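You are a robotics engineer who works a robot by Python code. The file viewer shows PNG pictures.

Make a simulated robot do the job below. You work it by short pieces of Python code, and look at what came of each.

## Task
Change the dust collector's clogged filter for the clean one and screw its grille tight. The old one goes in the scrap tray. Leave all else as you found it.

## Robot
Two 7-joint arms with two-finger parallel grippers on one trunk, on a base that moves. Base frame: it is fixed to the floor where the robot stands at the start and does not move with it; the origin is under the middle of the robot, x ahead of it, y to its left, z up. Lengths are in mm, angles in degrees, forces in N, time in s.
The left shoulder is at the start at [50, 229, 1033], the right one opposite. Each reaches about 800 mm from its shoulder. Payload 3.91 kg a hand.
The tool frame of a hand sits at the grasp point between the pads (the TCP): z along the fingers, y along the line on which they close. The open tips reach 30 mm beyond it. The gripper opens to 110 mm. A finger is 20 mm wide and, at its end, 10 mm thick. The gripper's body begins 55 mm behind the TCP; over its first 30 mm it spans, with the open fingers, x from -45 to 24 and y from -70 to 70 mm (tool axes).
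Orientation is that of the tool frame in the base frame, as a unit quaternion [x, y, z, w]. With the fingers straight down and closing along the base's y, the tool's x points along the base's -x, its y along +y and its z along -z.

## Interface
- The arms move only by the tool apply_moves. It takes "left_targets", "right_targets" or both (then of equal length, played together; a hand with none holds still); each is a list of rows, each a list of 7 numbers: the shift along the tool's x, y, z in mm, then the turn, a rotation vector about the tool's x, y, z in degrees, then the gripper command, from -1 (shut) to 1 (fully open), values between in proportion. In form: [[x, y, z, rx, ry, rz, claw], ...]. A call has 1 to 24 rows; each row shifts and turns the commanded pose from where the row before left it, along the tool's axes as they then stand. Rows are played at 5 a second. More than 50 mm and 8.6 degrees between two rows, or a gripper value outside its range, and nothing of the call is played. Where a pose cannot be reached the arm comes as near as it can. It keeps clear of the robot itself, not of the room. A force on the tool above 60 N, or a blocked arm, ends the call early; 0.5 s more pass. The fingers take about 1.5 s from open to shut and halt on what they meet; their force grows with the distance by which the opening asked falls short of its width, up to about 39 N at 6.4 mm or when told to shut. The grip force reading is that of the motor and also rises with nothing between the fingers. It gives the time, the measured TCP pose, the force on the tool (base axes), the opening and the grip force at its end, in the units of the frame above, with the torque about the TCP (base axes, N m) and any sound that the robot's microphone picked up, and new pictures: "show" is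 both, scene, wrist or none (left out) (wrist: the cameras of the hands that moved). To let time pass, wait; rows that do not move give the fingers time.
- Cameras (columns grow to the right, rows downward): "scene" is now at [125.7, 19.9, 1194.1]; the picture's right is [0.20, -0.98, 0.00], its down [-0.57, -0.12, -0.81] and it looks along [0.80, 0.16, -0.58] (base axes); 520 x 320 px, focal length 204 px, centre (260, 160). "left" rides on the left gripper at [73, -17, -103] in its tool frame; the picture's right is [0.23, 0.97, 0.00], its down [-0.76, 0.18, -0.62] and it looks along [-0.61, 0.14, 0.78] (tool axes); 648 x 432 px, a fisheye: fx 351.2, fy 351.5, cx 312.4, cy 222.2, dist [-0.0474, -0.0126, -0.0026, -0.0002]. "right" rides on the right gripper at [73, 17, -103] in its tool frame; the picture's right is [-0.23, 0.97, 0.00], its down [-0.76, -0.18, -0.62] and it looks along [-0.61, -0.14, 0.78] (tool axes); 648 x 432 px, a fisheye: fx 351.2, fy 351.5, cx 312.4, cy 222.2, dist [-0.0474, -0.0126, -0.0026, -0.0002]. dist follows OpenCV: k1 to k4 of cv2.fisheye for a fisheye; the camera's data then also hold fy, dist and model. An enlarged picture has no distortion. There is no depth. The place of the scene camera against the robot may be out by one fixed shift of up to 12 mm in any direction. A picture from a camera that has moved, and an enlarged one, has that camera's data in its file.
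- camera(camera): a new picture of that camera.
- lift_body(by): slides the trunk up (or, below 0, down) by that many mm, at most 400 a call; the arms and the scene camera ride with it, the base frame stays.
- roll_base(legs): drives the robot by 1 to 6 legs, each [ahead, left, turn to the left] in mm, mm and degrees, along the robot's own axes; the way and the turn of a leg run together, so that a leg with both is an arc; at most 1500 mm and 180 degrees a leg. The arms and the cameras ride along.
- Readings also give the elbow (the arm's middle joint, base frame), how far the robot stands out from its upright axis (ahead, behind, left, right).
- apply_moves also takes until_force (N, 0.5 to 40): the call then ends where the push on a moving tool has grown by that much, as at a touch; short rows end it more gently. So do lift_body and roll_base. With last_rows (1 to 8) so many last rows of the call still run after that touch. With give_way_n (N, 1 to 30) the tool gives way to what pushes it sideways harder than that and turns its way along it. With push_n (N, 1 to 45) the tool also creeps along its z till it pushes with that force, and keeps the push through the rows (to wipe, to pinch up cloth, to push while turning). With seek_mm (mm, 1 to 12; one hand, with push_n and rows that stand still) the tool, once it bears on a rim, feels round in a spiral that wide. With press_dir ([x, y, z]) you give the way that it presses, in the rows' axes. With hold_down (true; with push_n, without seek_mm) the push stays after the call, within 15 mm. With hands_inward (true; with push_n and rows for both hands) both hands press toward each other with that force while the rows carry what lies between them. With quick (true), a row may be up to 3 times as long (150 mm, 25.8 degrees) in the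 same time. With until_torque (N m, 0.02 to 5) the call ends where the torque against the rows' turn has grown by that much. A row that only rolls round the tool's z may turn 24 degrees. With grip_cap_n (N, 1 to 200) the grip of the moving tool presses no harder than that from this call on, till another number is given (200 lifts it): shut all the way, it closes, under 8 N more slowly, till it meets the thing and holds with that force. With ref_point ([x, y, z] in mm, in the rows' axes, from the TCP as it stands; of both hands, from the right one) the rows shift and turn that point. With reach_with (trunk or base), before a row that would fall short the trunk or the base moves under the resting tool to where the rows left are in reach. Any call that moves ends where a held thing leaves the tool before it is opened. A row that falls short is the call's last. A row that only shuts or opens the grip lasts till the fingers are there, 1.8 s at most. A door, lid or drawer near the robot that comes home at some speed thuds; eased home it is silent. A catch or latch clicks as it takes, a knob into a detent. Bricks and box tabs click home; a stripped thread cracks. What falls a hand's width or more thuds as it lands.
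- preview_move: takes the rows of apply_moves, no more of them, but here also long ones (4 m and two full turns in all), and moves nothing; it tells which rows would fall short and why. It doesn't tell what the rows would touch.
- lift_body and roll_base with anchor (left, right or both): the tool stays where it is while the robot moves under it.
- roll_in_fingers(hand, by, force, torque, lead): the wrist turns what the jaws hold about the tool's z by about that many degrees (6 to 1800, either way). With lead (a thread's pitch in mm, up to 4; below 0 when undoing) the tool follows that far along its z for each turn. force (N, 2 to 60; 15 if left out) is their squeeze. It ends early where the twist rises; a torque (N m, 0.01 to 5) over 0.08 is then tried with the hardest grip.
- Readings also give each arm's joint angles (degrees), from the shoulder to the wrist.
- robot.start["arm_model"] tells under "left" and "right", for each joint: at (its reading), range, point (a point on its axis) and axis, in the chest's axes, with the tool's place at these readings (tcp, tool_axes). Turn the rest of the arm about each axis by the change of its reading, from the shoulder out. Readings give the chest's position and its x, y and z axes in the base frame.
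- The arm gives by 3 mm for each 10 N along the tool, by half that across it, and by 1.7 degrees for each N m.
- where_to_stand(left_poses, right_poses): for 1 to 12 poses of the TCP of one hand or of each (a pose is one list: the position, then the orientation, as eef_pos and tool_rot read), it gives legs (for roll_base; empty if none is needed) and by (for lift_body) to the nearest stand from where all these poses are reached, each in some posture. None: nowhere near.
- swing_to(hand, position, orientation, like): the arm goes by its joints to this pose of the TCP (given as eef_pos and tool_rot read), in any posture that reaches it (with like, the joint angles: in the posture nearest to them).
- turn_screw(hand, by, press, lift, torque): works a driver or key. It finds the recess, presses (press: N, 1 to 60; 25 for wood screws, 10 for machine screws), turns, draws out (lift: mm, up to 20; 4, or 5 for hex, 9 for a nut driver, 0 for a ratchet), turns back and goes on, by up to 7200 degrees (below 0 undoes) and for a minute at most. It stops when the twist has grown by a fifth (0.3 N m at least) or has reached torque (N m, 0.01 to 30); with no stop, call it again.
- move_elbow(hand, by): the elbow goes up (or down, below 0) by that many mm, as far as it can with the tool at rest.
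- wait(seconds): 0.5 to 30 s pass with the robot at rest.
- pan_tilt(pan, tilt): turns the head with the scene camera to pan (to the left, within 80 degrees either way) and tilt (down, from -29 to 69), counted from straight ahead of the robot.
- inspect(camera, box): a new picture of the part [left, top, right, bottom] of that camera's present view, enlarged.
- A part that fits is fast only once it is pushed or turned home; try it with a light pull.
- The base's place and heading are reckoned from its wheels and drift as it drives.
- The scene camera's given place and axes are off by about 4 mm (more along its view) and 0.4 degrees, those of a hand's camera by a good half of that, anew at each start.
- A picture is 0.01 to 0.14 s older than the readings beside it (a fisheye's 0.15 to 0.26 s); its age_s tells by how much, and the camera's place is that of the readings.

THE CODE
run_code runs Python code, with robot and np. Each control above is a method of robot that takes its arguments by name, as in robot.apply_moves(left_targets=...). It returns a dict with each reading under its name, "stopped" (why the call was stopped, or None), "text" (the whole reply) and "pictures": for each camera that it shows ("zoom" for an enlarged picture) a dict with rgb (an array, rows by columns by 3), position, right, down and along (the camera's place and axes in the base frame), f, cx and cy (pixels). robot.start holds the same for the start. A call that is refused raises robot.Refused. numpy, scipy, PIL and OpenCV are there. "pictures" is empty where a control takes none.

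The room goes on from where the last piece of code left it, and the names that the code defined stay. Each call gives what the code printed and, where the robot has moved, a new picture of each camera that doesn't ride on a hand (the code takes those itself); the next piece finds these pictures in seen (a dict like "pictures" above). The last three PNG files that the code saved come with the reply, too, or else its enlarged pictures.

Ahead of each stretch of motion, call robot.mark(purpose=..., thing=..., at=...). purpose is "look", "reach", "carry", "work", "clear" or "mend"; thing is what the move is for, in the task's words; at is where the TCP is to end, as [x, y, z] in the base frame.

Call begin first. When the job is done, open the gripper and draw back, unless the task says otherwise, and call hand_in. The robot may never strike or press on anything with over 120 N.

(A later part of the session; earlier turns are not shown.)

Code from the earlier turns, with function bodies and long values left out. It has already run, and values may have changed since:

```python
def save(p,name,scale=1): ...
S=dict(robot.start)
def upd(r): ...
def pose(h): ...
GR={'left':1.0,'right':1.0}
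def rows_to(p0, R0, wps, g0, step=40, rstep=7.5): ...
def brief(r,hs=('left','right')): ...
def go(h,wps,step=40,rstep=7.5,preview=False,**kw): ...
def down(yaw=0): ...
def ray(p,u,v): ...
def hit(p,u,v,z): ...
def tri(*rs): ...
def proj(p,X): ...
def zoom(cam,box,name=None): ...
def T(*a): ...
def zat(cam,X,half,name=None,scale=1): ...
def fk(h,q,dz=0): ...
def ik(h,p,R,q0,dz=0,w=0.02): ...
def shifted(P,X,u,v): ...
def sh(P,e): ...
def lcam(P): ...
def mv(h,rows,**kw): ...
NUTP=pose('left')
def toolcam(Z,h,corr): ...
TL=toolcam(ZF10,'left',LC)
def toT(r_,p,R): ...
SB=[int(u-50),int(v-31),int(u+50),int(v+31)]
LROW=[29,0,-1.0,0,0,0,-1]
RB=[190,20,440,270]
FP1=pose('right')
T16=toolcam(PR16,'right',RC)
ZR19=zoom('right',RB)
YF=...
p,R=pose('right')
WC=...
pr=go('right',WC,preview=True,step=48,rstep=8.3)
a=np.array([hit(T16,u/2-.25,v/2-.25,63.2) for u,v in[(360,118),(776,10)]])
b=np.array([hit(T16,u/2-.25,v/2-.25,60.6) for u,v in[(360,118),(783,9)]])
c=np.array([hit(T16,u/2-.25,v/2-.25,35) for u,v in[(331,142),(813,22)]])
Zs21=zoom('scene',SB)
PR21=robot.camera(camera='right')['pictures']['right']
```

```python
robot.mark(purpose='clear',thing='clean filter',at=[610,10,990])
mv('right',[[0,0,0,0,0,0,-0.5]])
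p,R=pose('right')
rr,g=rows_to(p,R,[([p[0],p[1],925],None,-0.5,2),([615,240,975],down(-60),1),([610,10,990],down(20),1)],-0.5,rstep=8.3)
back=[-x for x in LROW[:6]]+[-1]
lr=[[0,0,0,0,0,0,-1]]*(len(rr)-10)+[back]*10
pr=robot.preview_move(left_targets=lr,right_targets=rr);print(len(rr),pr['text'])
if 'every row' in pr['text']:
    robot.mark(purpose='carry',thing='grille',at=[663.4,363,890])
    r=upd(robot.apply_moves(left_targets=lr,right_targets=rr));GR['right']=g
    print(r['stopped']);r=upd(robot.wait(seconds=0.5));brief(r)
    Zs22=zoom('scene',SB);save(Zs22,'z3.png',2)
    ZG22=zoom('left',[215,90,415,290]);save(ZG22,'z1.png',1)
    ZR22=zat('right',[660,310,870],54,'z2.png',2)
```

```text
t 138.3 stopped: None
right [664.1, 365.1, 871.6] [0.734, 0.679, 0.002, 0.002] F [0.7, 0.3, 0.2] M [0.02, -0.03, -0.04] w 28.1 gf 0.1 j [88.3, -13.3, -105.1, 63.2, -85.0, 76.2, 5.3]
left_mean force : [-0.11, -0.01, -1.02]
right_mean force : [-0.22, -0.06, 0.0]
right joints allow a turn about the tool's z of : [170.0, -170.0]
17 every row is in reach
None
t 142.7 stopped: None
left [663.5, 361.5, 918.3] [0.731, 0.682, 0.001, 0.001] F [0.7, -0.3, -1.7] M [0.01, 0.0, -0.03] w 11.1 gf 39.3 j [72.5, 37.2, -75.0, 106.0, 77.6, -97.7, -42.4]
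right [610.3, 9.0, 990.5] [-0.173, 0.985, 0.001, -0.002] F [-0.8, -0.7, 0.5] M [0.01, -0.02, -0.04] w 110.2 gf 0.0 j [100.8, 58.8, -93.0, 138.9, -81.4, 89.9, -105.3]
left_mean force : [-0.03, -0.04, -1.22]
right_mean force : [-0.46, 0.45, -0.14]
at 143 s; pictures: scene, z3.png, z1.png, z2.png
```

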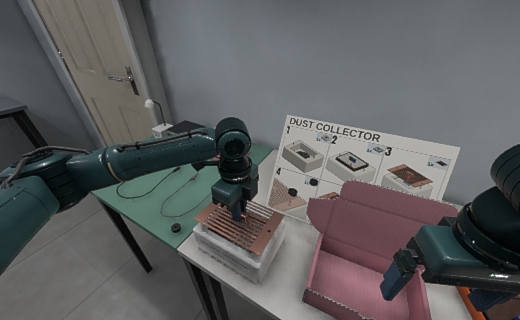

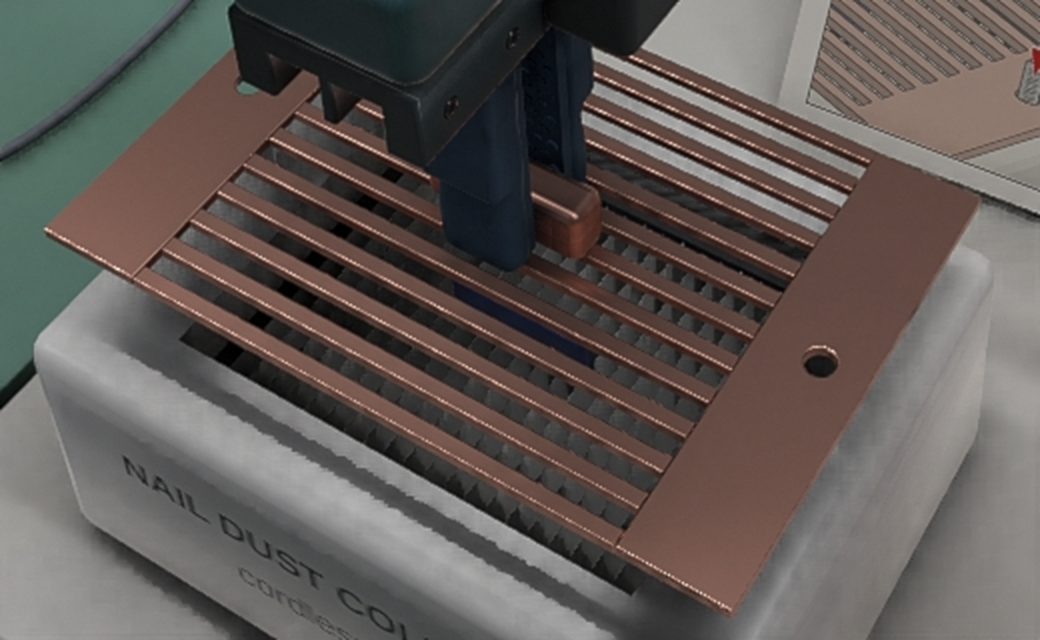

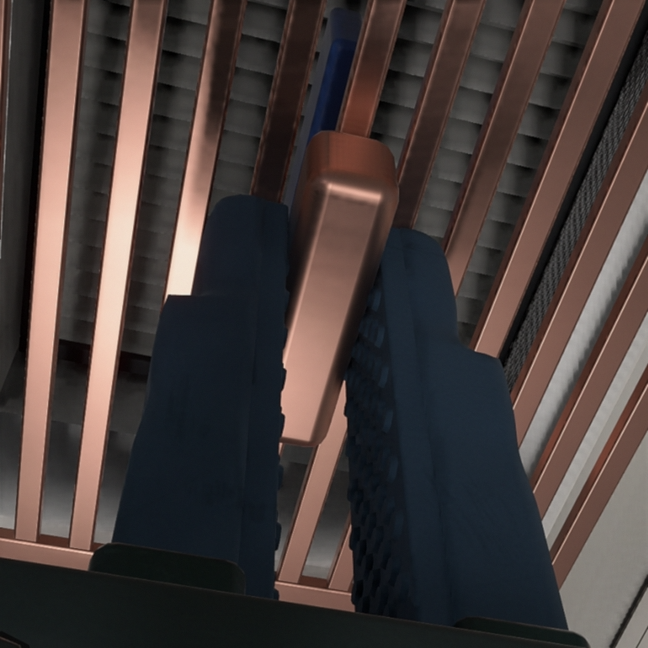

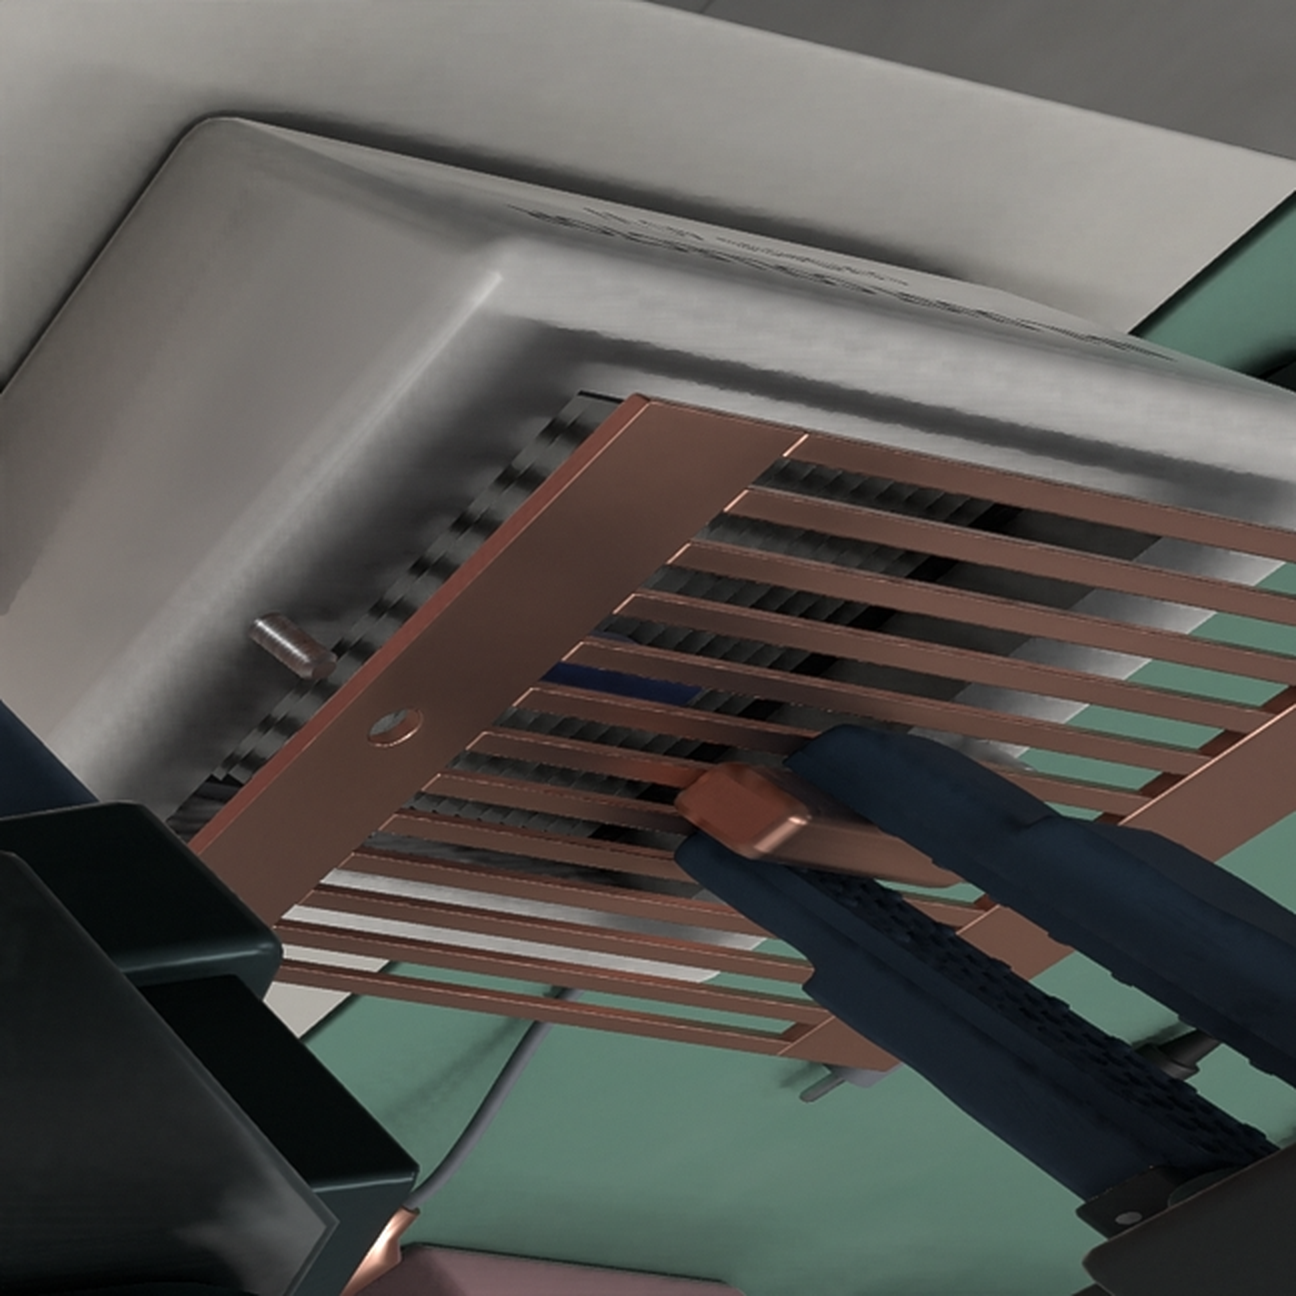

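```python
RZ=ZR22;SZ=Zs22
def st(a,b): return tri(ray(SZ,a[0]/2,a[1]/2),ray(RZ,b[0]/2,b[1]/2))
top=st((815,407),(322,664));base=st((814,450),(265,628));hole=st((820.5,362),(396,728));print(top,base,hole)
d=top[0]-hole[0];p,R=pose('left');dt=R.inv().apply(d);print(dt)
u,v=proj(robot.camera(camera='right')['pictures']['right'],[660,310,870]);RSB=[int(u-54),int(v-54),int(u+54),int(v+54)]
if np.linalg.norm(dt[:2])<4:
    mv('left',[[dt[0]/3,dt[1]/3,(dt[2]-6)/3,0,0,0,-1]]*3)
    upd(robot.wait(seconds=0.5))
    Zs23=zoom('scene',SB);save(Zs23,'z3.png',2)
    ZR23=zoom('right',RSB);save(ZR23,'z2.png',2)
```

```text
(array([663.5, 282.2, 870.2]), [2.1, 2.1]) (array([663. , 281.4, 856.7]), [0.6, 0.6]) (array([663.7, 281.4, 888.5]), [1.6, 1.6])
[ 0.9 -0.4 18.3]
t 143.6 stopped: None
left [661.8, 363.0, 907.2] [0.731, 0.682, 0.001, 0.001] F [-0.3, 0.0, -0.3] M [-0.01, -0.04, -0.01] w 11.1 gf 38.8 j [71.3, 37.5, -75.7, 105.9, 76.4, -96.5, -42.8]
left joints allow a turn about the tool's z of : [130.0, -220.0]
at 144 s; pictures: scene, z3.png, z2.png
```

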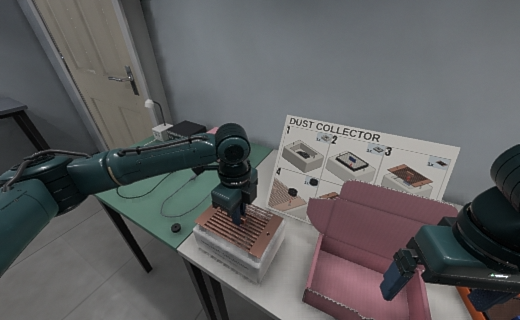

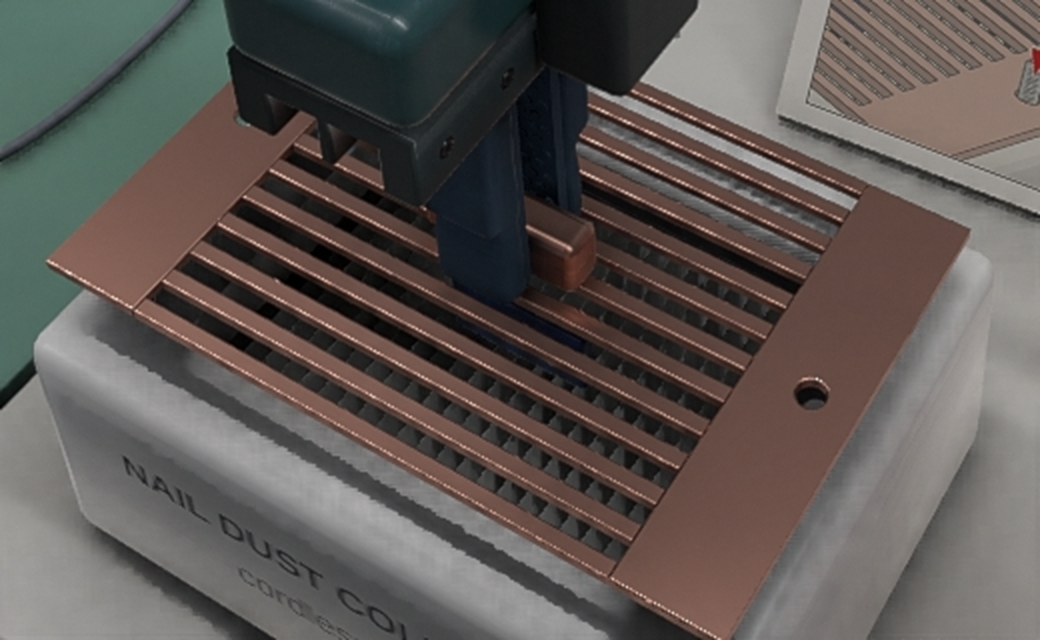

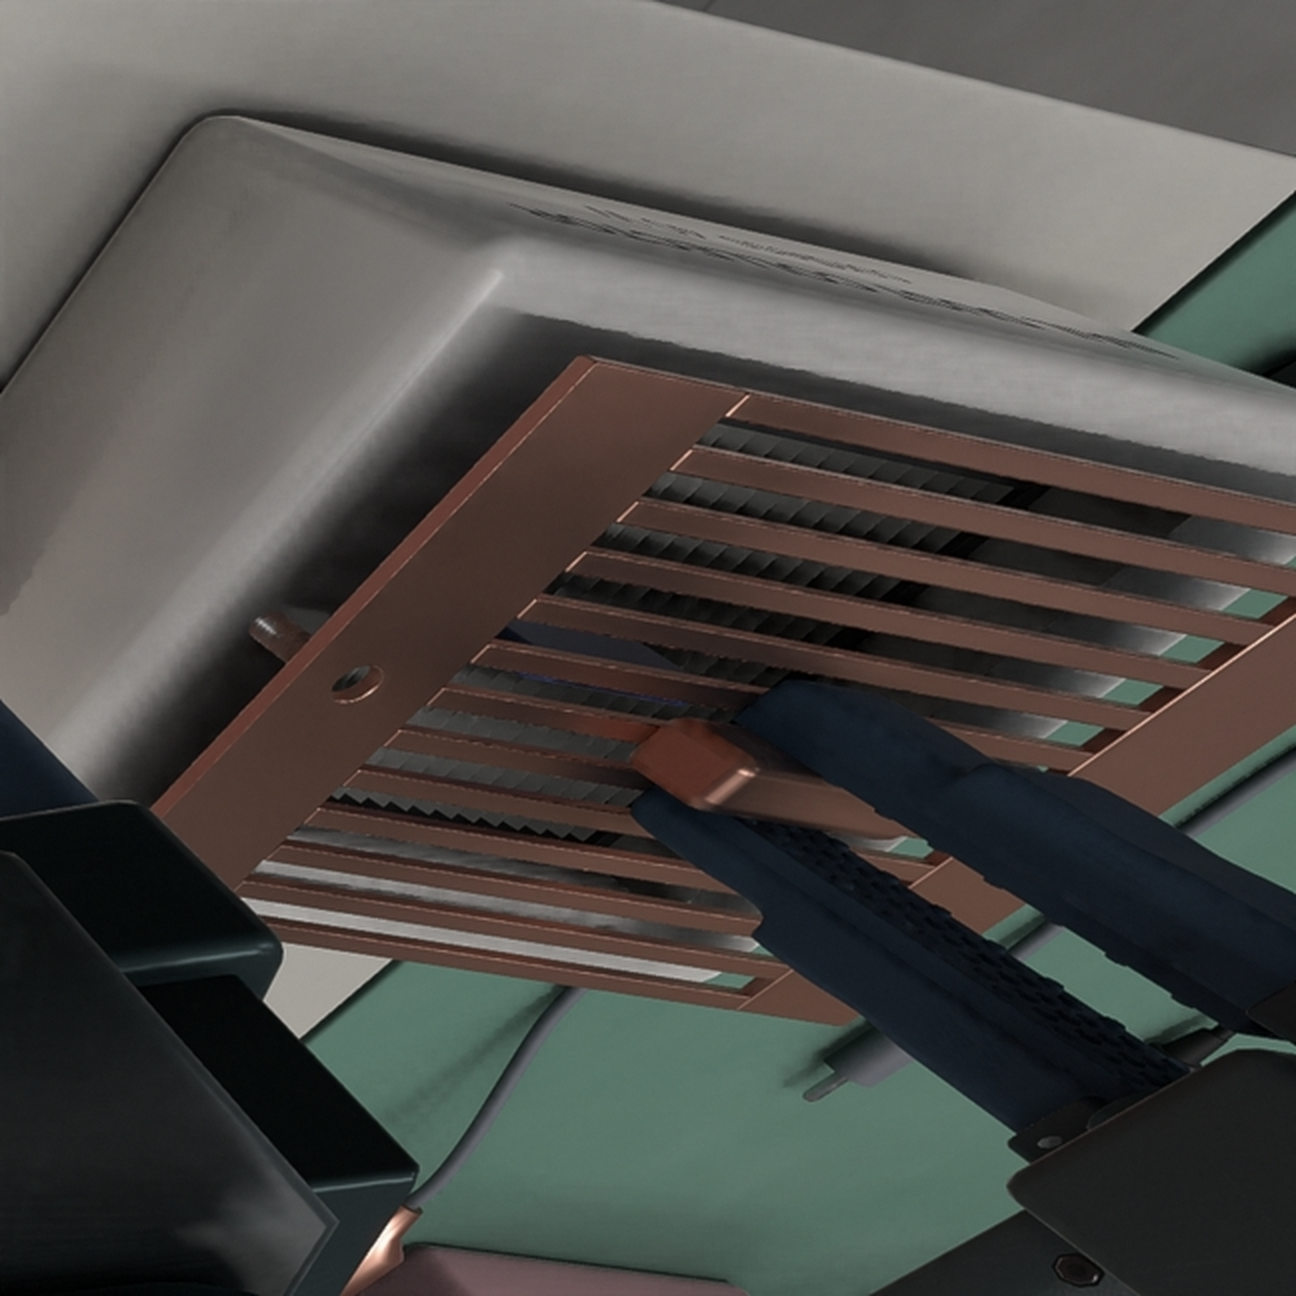

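```python
hole=st((812,394),(358,684));print(hole)
p,R=pose('left');dt=R.inv().apply((top[0]*2+base[0])/3-hole[0]);print(dt)
mv('left',[[dt[0]/2,dt[1]/2,1,0,0,0,-1]]*2+[[0,0,1.3,0,0,0,-1]]*16,until_force=4)
upd(robot.wait(seconds=0.5))
Zs24=zoom('scene',SB);save(Zs24,'z3.png',2)
ZR24=zoom('right',RSB);save(ZR24,'z2.png',1)
PG24=robot.camera(camera='left')['pictures']['left'];save(PG24,'left.png',2)
```

```text
(array([662.3, 282.6, 877.3]), [1.7, 1.7])
[-0.5  1.  11.6]
t 147.9 stopped: stopped in row 17 (left hand): the force on the tool changed by as much as was asked; the commanded pose now lies on the row's line, as far along as the tool got
left [662.8, 363.7, 890.6] [0.731, 0.682, 0.001, 0.001] F [0.4, -0.8, 0.3] M [0.09, 0.05, -0.03] w 11.1 gf 39.0 j [69.6, 37.4, -76.6, 105.1, 74.5, -94.7, -43.4]
left joints allow a turn about the tool's z of : [130.0, -220.0]
stopped in row 17 (left hand) : the force on the tool changed by as much as was asked; the commanded pose now lies on the row's line, as far along as the tool got
at 148 s; pictures: scene, z3.png, z2.png, left.png
```

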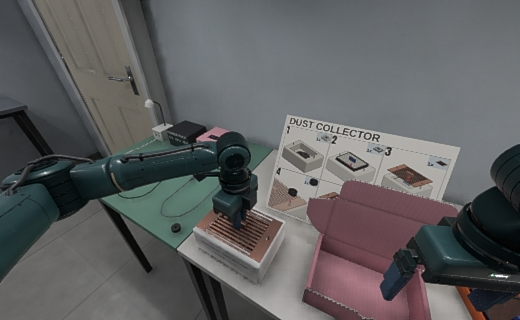

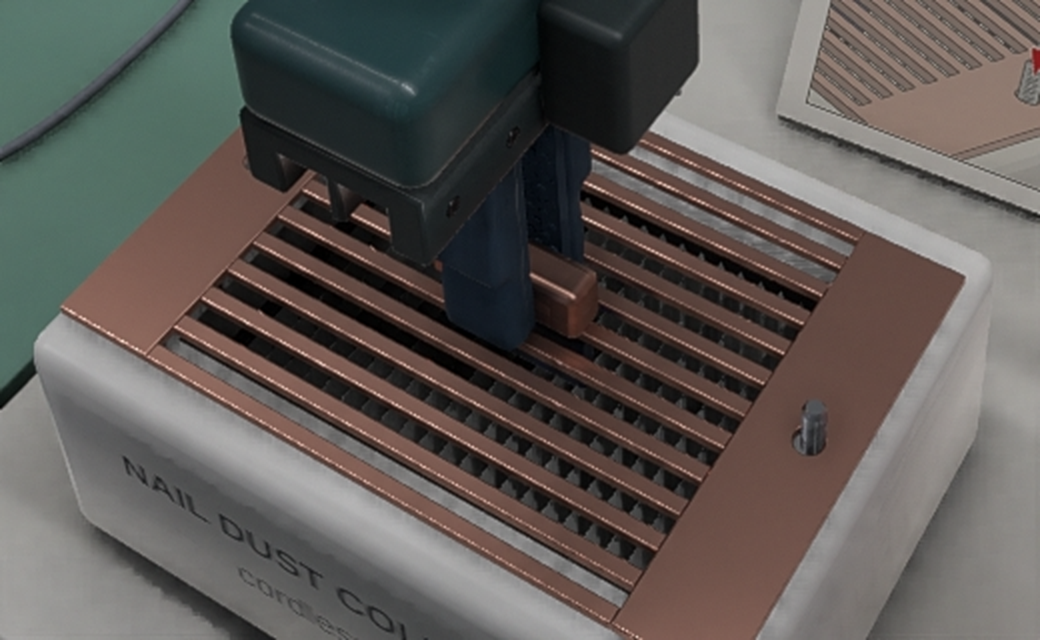

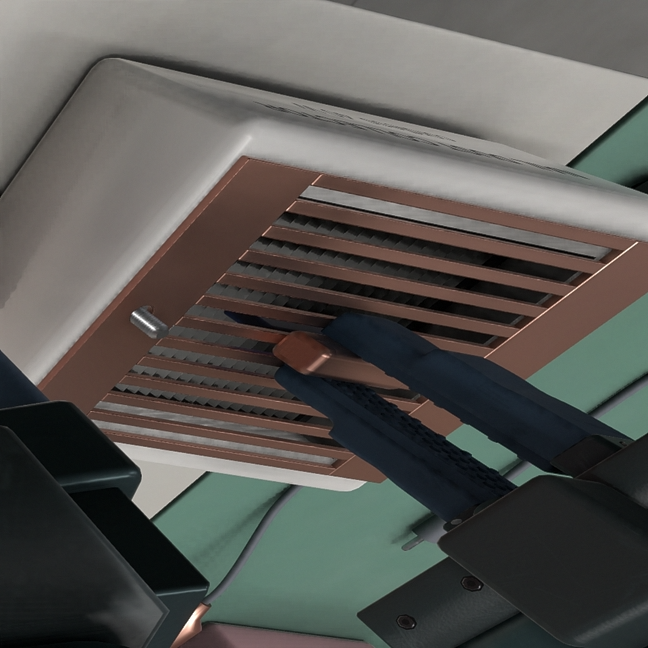

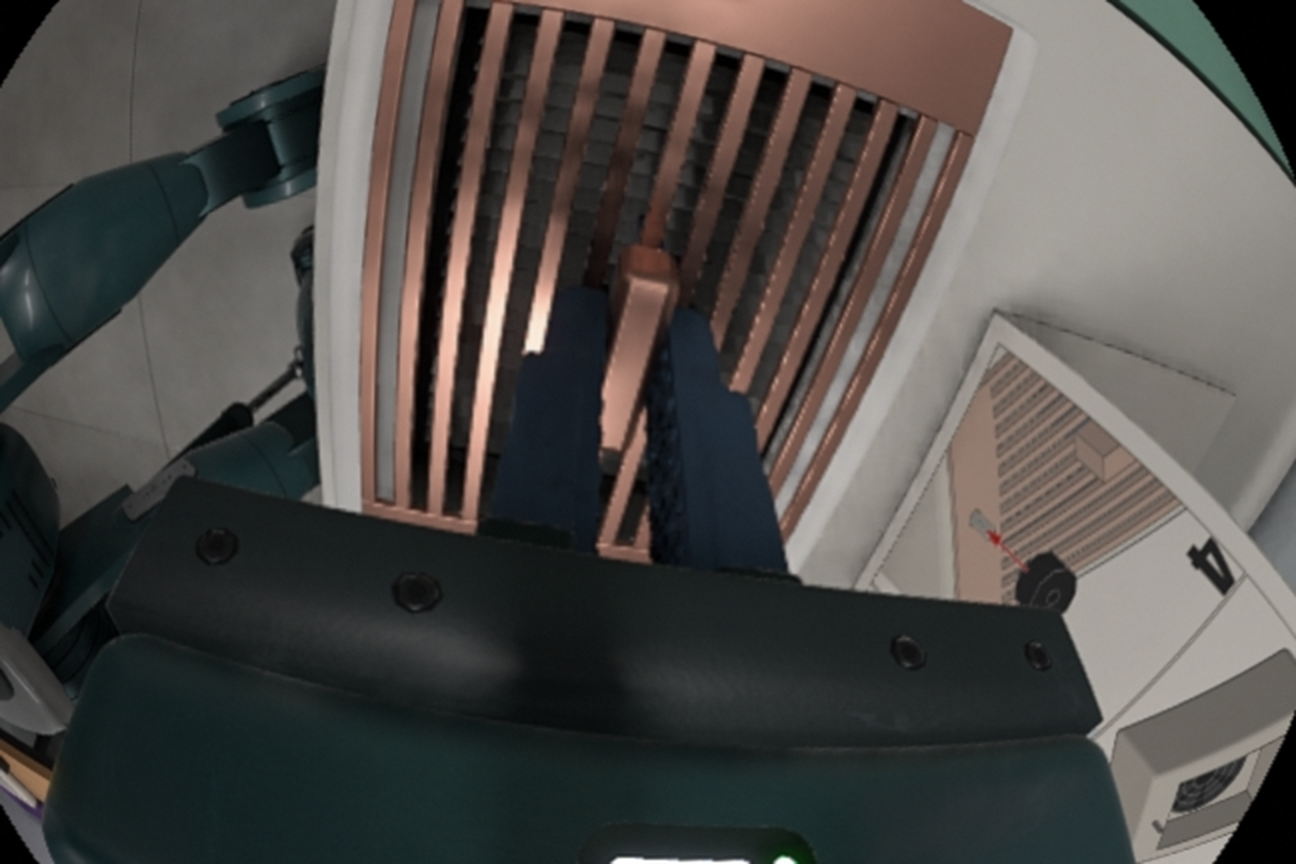

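```python
robot.mark(purpose='clear',thing='grille',at=[663,364,925])
mv('left',[[0,0,0,0,0,0,-0.25]])
robot.mark(purpose='reach',thing='grille nut',at=[615.5,552,814])
p,R=pose('left')
r=go('left',[([p[0],p[1]+3,922],None,-0.25,2),([622,530,922],down(-68),-0.25),([615.5,551.9,870],NUTP[1],-0.25),([615.5,551.9,828],NUTP[1],-0.25,3)])
r=upd(robot.wait(seconds=0.5));brief(r,('left',))
ZF25=zoom('left',[215,90,415,290]);save(ZF25,'z1.png',2)
Zs25=zoom('scene',SB);save(Zs25,'z3.png',2)
ZR25=zoom('right',RSB);save(ZR25,'z2.png',2)
```

```text
t 149.2 stopped: None
left [664.1, 363.9, 889.5] [0.731, 0.682, 0.001, 0.001] F [-0.4, -0.6, 0.6] M [0.0, -0.03, 0.01] w 41.3 gf 0.1 j [69.6, 37.6, -76.6, 105.2, 74.6, -94.7, -43.5]
left_mean force : [-0.05, -0.35, 0.05]
right_mean force : [0.19, 0.05, -0.15]
left joints allow a turn about the tool's z of : [130.0, -220.0]
t 152.0 stopped: None
left [615.1, 552.7, 826.9] [0.502, 0.865, -0.004, -0.001] F [-0.2, 1.1, -0.7] M [0.01, 0.01, -0.02] w 41.3 gf 0.0 j [59.0, 62.5, -73.5, 100.0, 74.6, -81.4, -38.3]
left joints allow a turn about the tool's z of : [130.0, -210.0]
t 152.5 stopped: None
left [615.1, 552.7, 827.4] [0.502, 0.865, -0.003, 0.0] F [1.0, 0.0, 0.5] M [0.01, 0.02, -0.02] w 41.3 gf 0.0 j [59.0, 62.5, -73.5, 100.1, 74.6, -81.4, -38.3]
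left_mean force : [0.22, -0.03, -0.03]
right_mean force : [-0.01, -0.16, 0.08]
at 153 s; pictures: scene, z1.png, z3.png, z2.png
```

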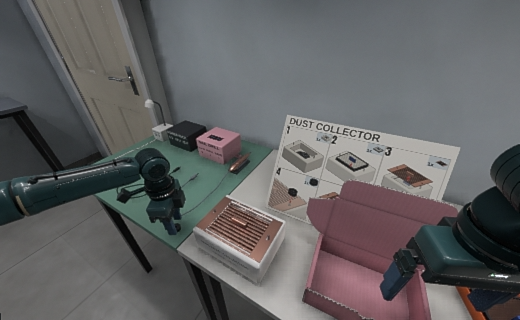

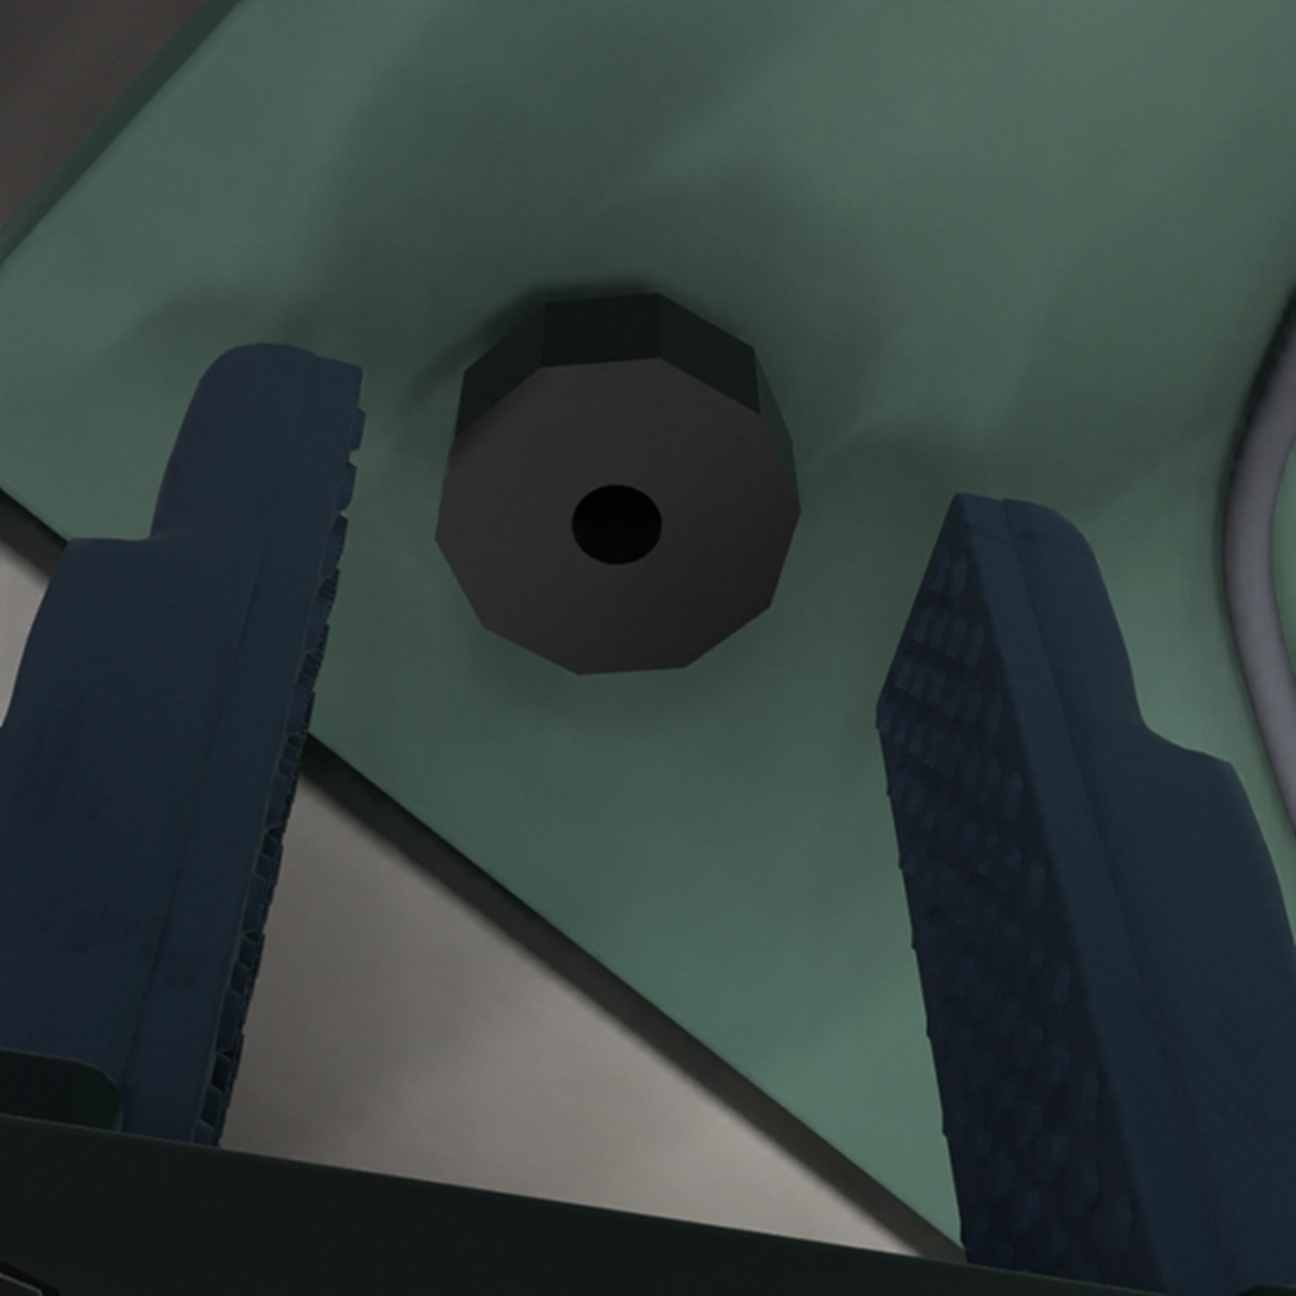

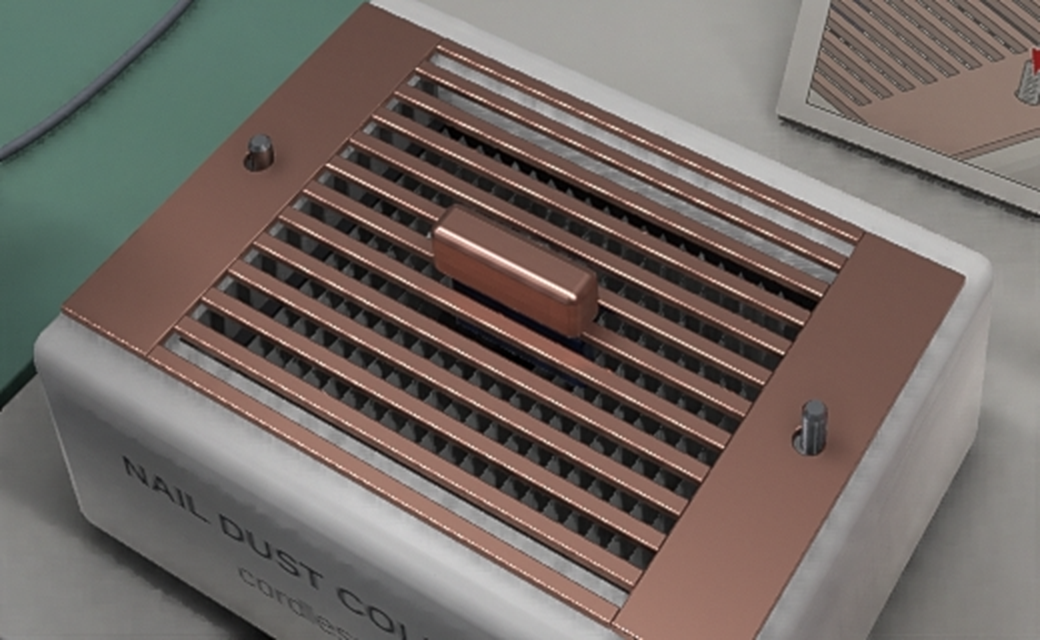

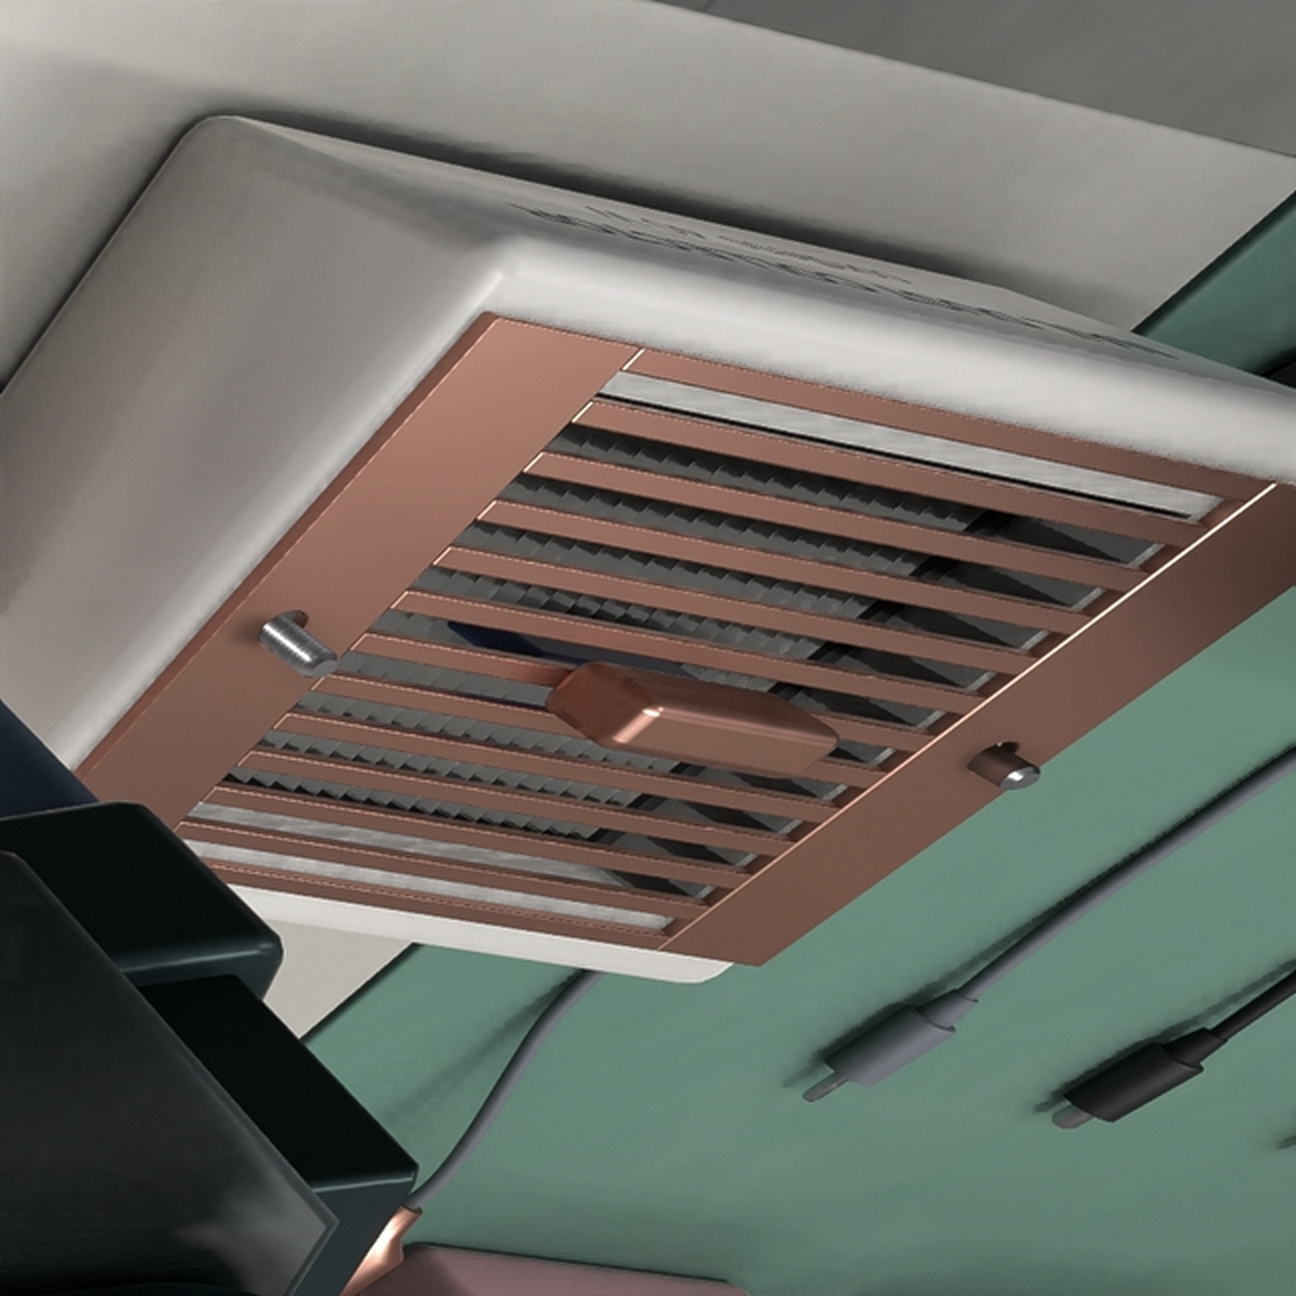

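```python
def nutpos(c,a,b):
    best=None
    for z in np.arange(5,45,0.1):
        e=abs(np.linalg.norm(hit(TL,*a,z)-hit(TL,*b,z))-26.8)
        if best is None or e<best[0]:best=(e,z)
    return hit(TL,*c,best[1])
n0=nutpos((317,312),(220,320),(416,305));n1=nutpos((617/2,524/2),(436/2,538/2),(801/2,512/2));print(n0,n1)
d=n1-n0;d[2]=min(d[2],13)
mv('left',[[d[0]/3,d[1]/3,d[2]/3,0,0,0,-0.25]]*3+[[0,0,0,0,0,0,-1]])
ZF26=zoom('left',[215,90,415,290]);save(ZF26,'z0.png',1)
if 24<S['left_width']<28:
    robot.mark(purpose='carry',thing='grille nut',at=[659.3,281,895])
    p,R=pose('left')
    W=[([p[0],p[1],860],None,-1,2),([622,525,930],down(-40),-1),([655,300,935],down(35),-1),([659.3,281,908],down(40),-1,3)]
    pr=go('left',W,preview=True)
    if 'every row' in pr['text']:
        go('left',W)
        r=upd(robot.wait(seconds=0.5));brief(r,('left',))
        ZF27=zoom('left',[215,90,415,290]);save(ZF27,'z1.png',1)
        Zs27=zoom('scene',SB);save(Zs27,'z3.png',2)
        ZR27=zoom('right',RSB);save(ZR27,'z2.png',2)
```

```text
[ 1.1 -0.1 17.7] [ 0.9 -1.3 31.3]
t 154.1 stopped: None
left [614.4, 550.3, 814.8] [0.498, 0.867, -0.003, 0.0] F [-0.1, -0.5, -0.9] M [0.01, -0.01, -0.01] w 25.8 gf 39.2 j [57.7, 62.1, -73.9, 99.5, 73.6, -80.0, -37.7]
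left joints allow a turn about the tool's z of : [130.0, -210.0]
18 every row is in reach
t 158.2 stopped: None
left [657.1, 280.7, 908.7] [-0.339, 0.941, 0.002, -0.002] F [-0.3, 0.5, -0.7] M [-0.02, 0.02, -0.01] w 25.8 gf 38.8 j [72.8, 25.8, -78.8, 105.5, 76.0, -97.6, 102.4]
left joints allow a turn about the tool's z of : [270.0, -70.0]
t 158.7 stopped: None
left [656.9, 280.4, 908.5] [-0.339, 0.941, 0.002, -0.002] F [0.4, -0.3, 0.4] M [-0.01, 0.0, -0.02] w 25.8 gf 39.0 j [72.8, 25.7, -78.8, 105.5, 76.0, -97.6, 102.4]
left_mean force : [0.04, -0.04, -0.56]
right_mean force : [-0.08, 0.2, 0.14]
at 159 s; pictures: scene, z1.png, z3.png, z2.png
```

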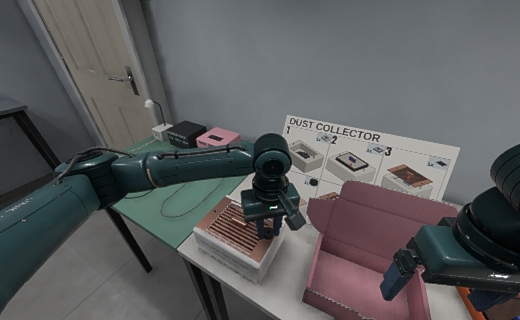

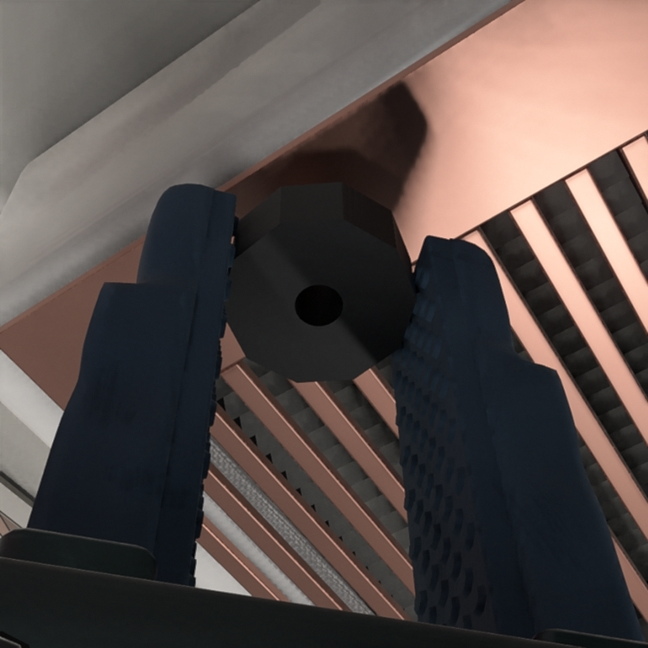

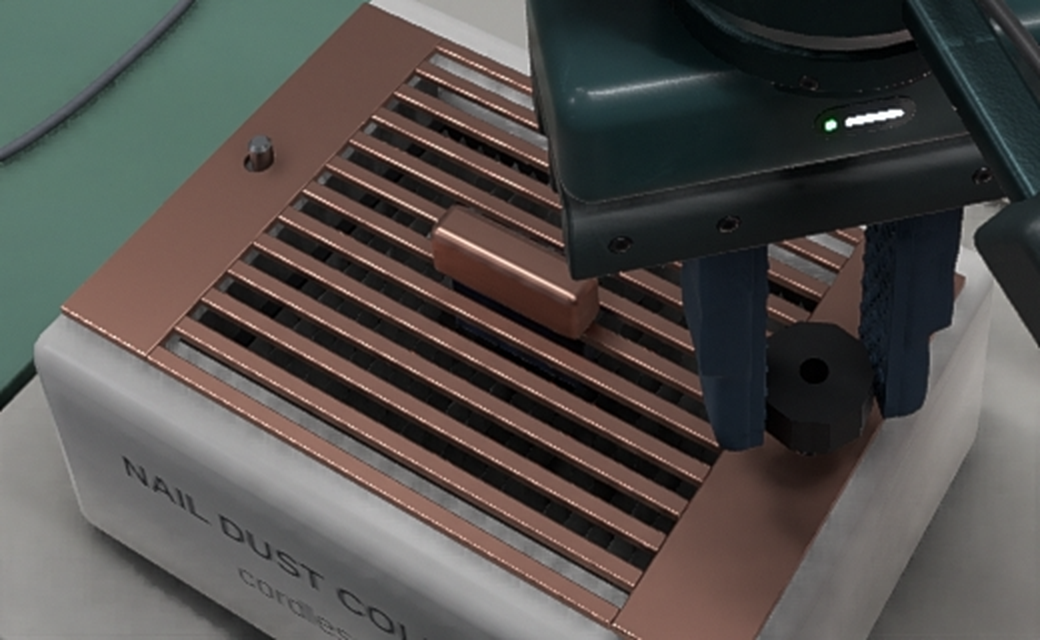

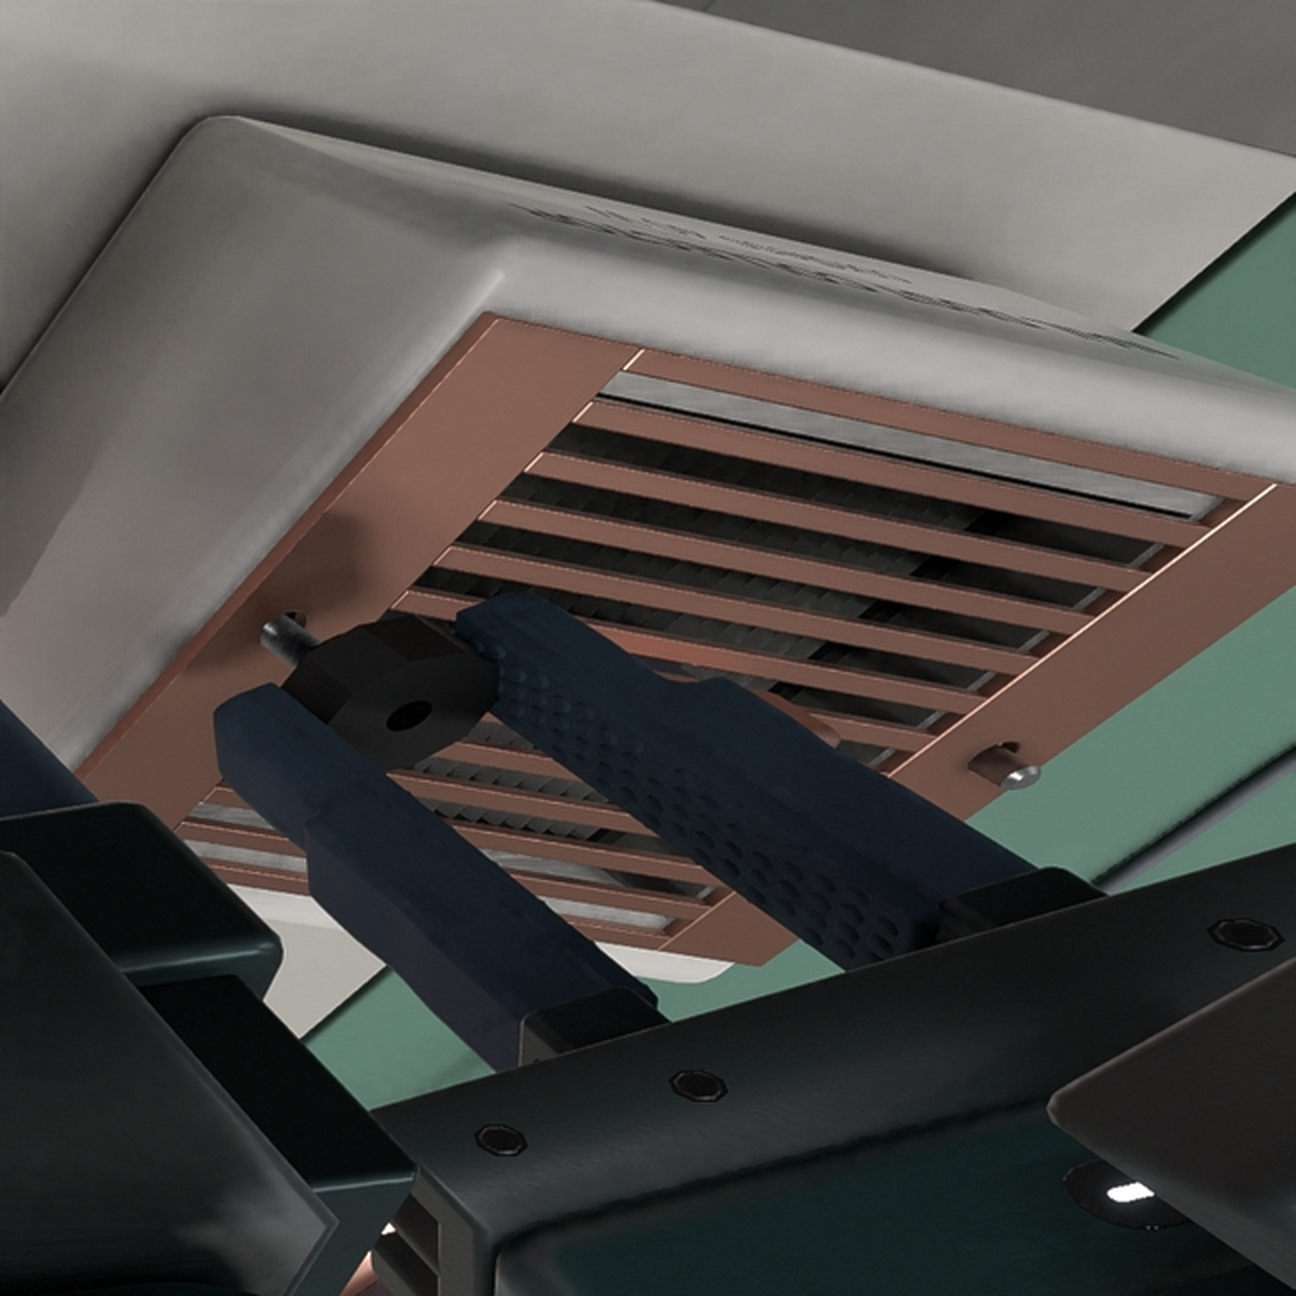

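```python
def bear(a,b):
    o1,d1=ray(SZ,a[0]/2,a[1]/2);o2,d2=ray(RZ,b[0]/2,b[1]/2)
    t=np.linalg.solve(np.array([d1[:2],-d2[:2]]).T,(o2-o1)[:2]);return o1+d1*t[0],o2+d2*t[1]
for n,a,b in[('stud top',(815,407),(325,666)),('stud base',(814,450),(265,628)),('nut',(814,371),(409,715))]:print(n,st(a,b),bear(a,b))
print(nutpos((319,305),(221,313),(416,298)))
```

```text
stud top (array([663.2, 282.1, 870.9]), [1.9, 1.9]) (array([661.1, 280.7, 877.9]), array([661.1, 280.7, 870.9]))
stud base (array([663. , 281.4, 856.7]), [0.6, 0.6]) (array([662.3, 281. , 859.1]), array([662.3, 281. , 856.7]))
nut (array([661. , 281.8, 888.3]), [1.7, 1.7]) (array([659.1, 280.5, 894.3]), array([659.1, 280.5, 888.3]))
[ 1.5  0.1 19. ]
at 159 s; pictures: none, as the robot has not moved
```

```python
p,R=pose('left');dt=R.inv().apply([2.1,0.3,-1.5])
mv('left',[[dt[0]/2,dt[1]/2,dt[2]/2,0,0,0,-1]]*2+[[0,0,0.8,0,0,0,-1]]*18,until_force=3)
r=upd(robot.wait(seconds=0.5));brief(r,('left',))
ZF28=zoom('left',[215,90,415,290]);save(ZF28,'z1.png',1)
Zs28=zoom('scene',SB);save(Zs28,'z3.png',2)
ZR28=zoom('right',RSB);save(ZR28,'z2.png',2)
```

```text
t 161.7 stopped: stopped in row 13 (left hand): the force on the tool changed by as much as was asked; the commanded pose now lies on the row's line, as far along as the tool got
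left [659.7, 280.9, 899.5] [-0.339, 0.941, 0.002, -0.002] F [0.6, -0.1, 0.1] M [0.0, -0.02, 0.01] w 25.8 gf 39.4 j [71.9, 25.6, -79.4, 104.6, 75.0, -96.7, 101.6]
left joints allow a turn about the tool's z of : [270.0, -70.0]
stopped in row 13 (left hand) : the force on the tool changed by as much as was asked; the commanded pose now lies on the row's line, as far along as the tool got
t 162.2 stopped: None
left [659.7, 280.9, 899.5] [-0.339, 0.941, 0.002, -0.002] F [-0.3, 0.0, -0.5] M [0.0, -0.01, 0.03] w 25.8 gf 39.4 j [71.9, 25.6, -79.4, 104.6, 75.0, -96.7, 101.6]
left_mean force : [0.23, 0.04, 0.37]
right_mean force : [-0.21, 0.23, 0.15]
at 162 s; pictures: scene, z1.png, z3.png, z2.png
```

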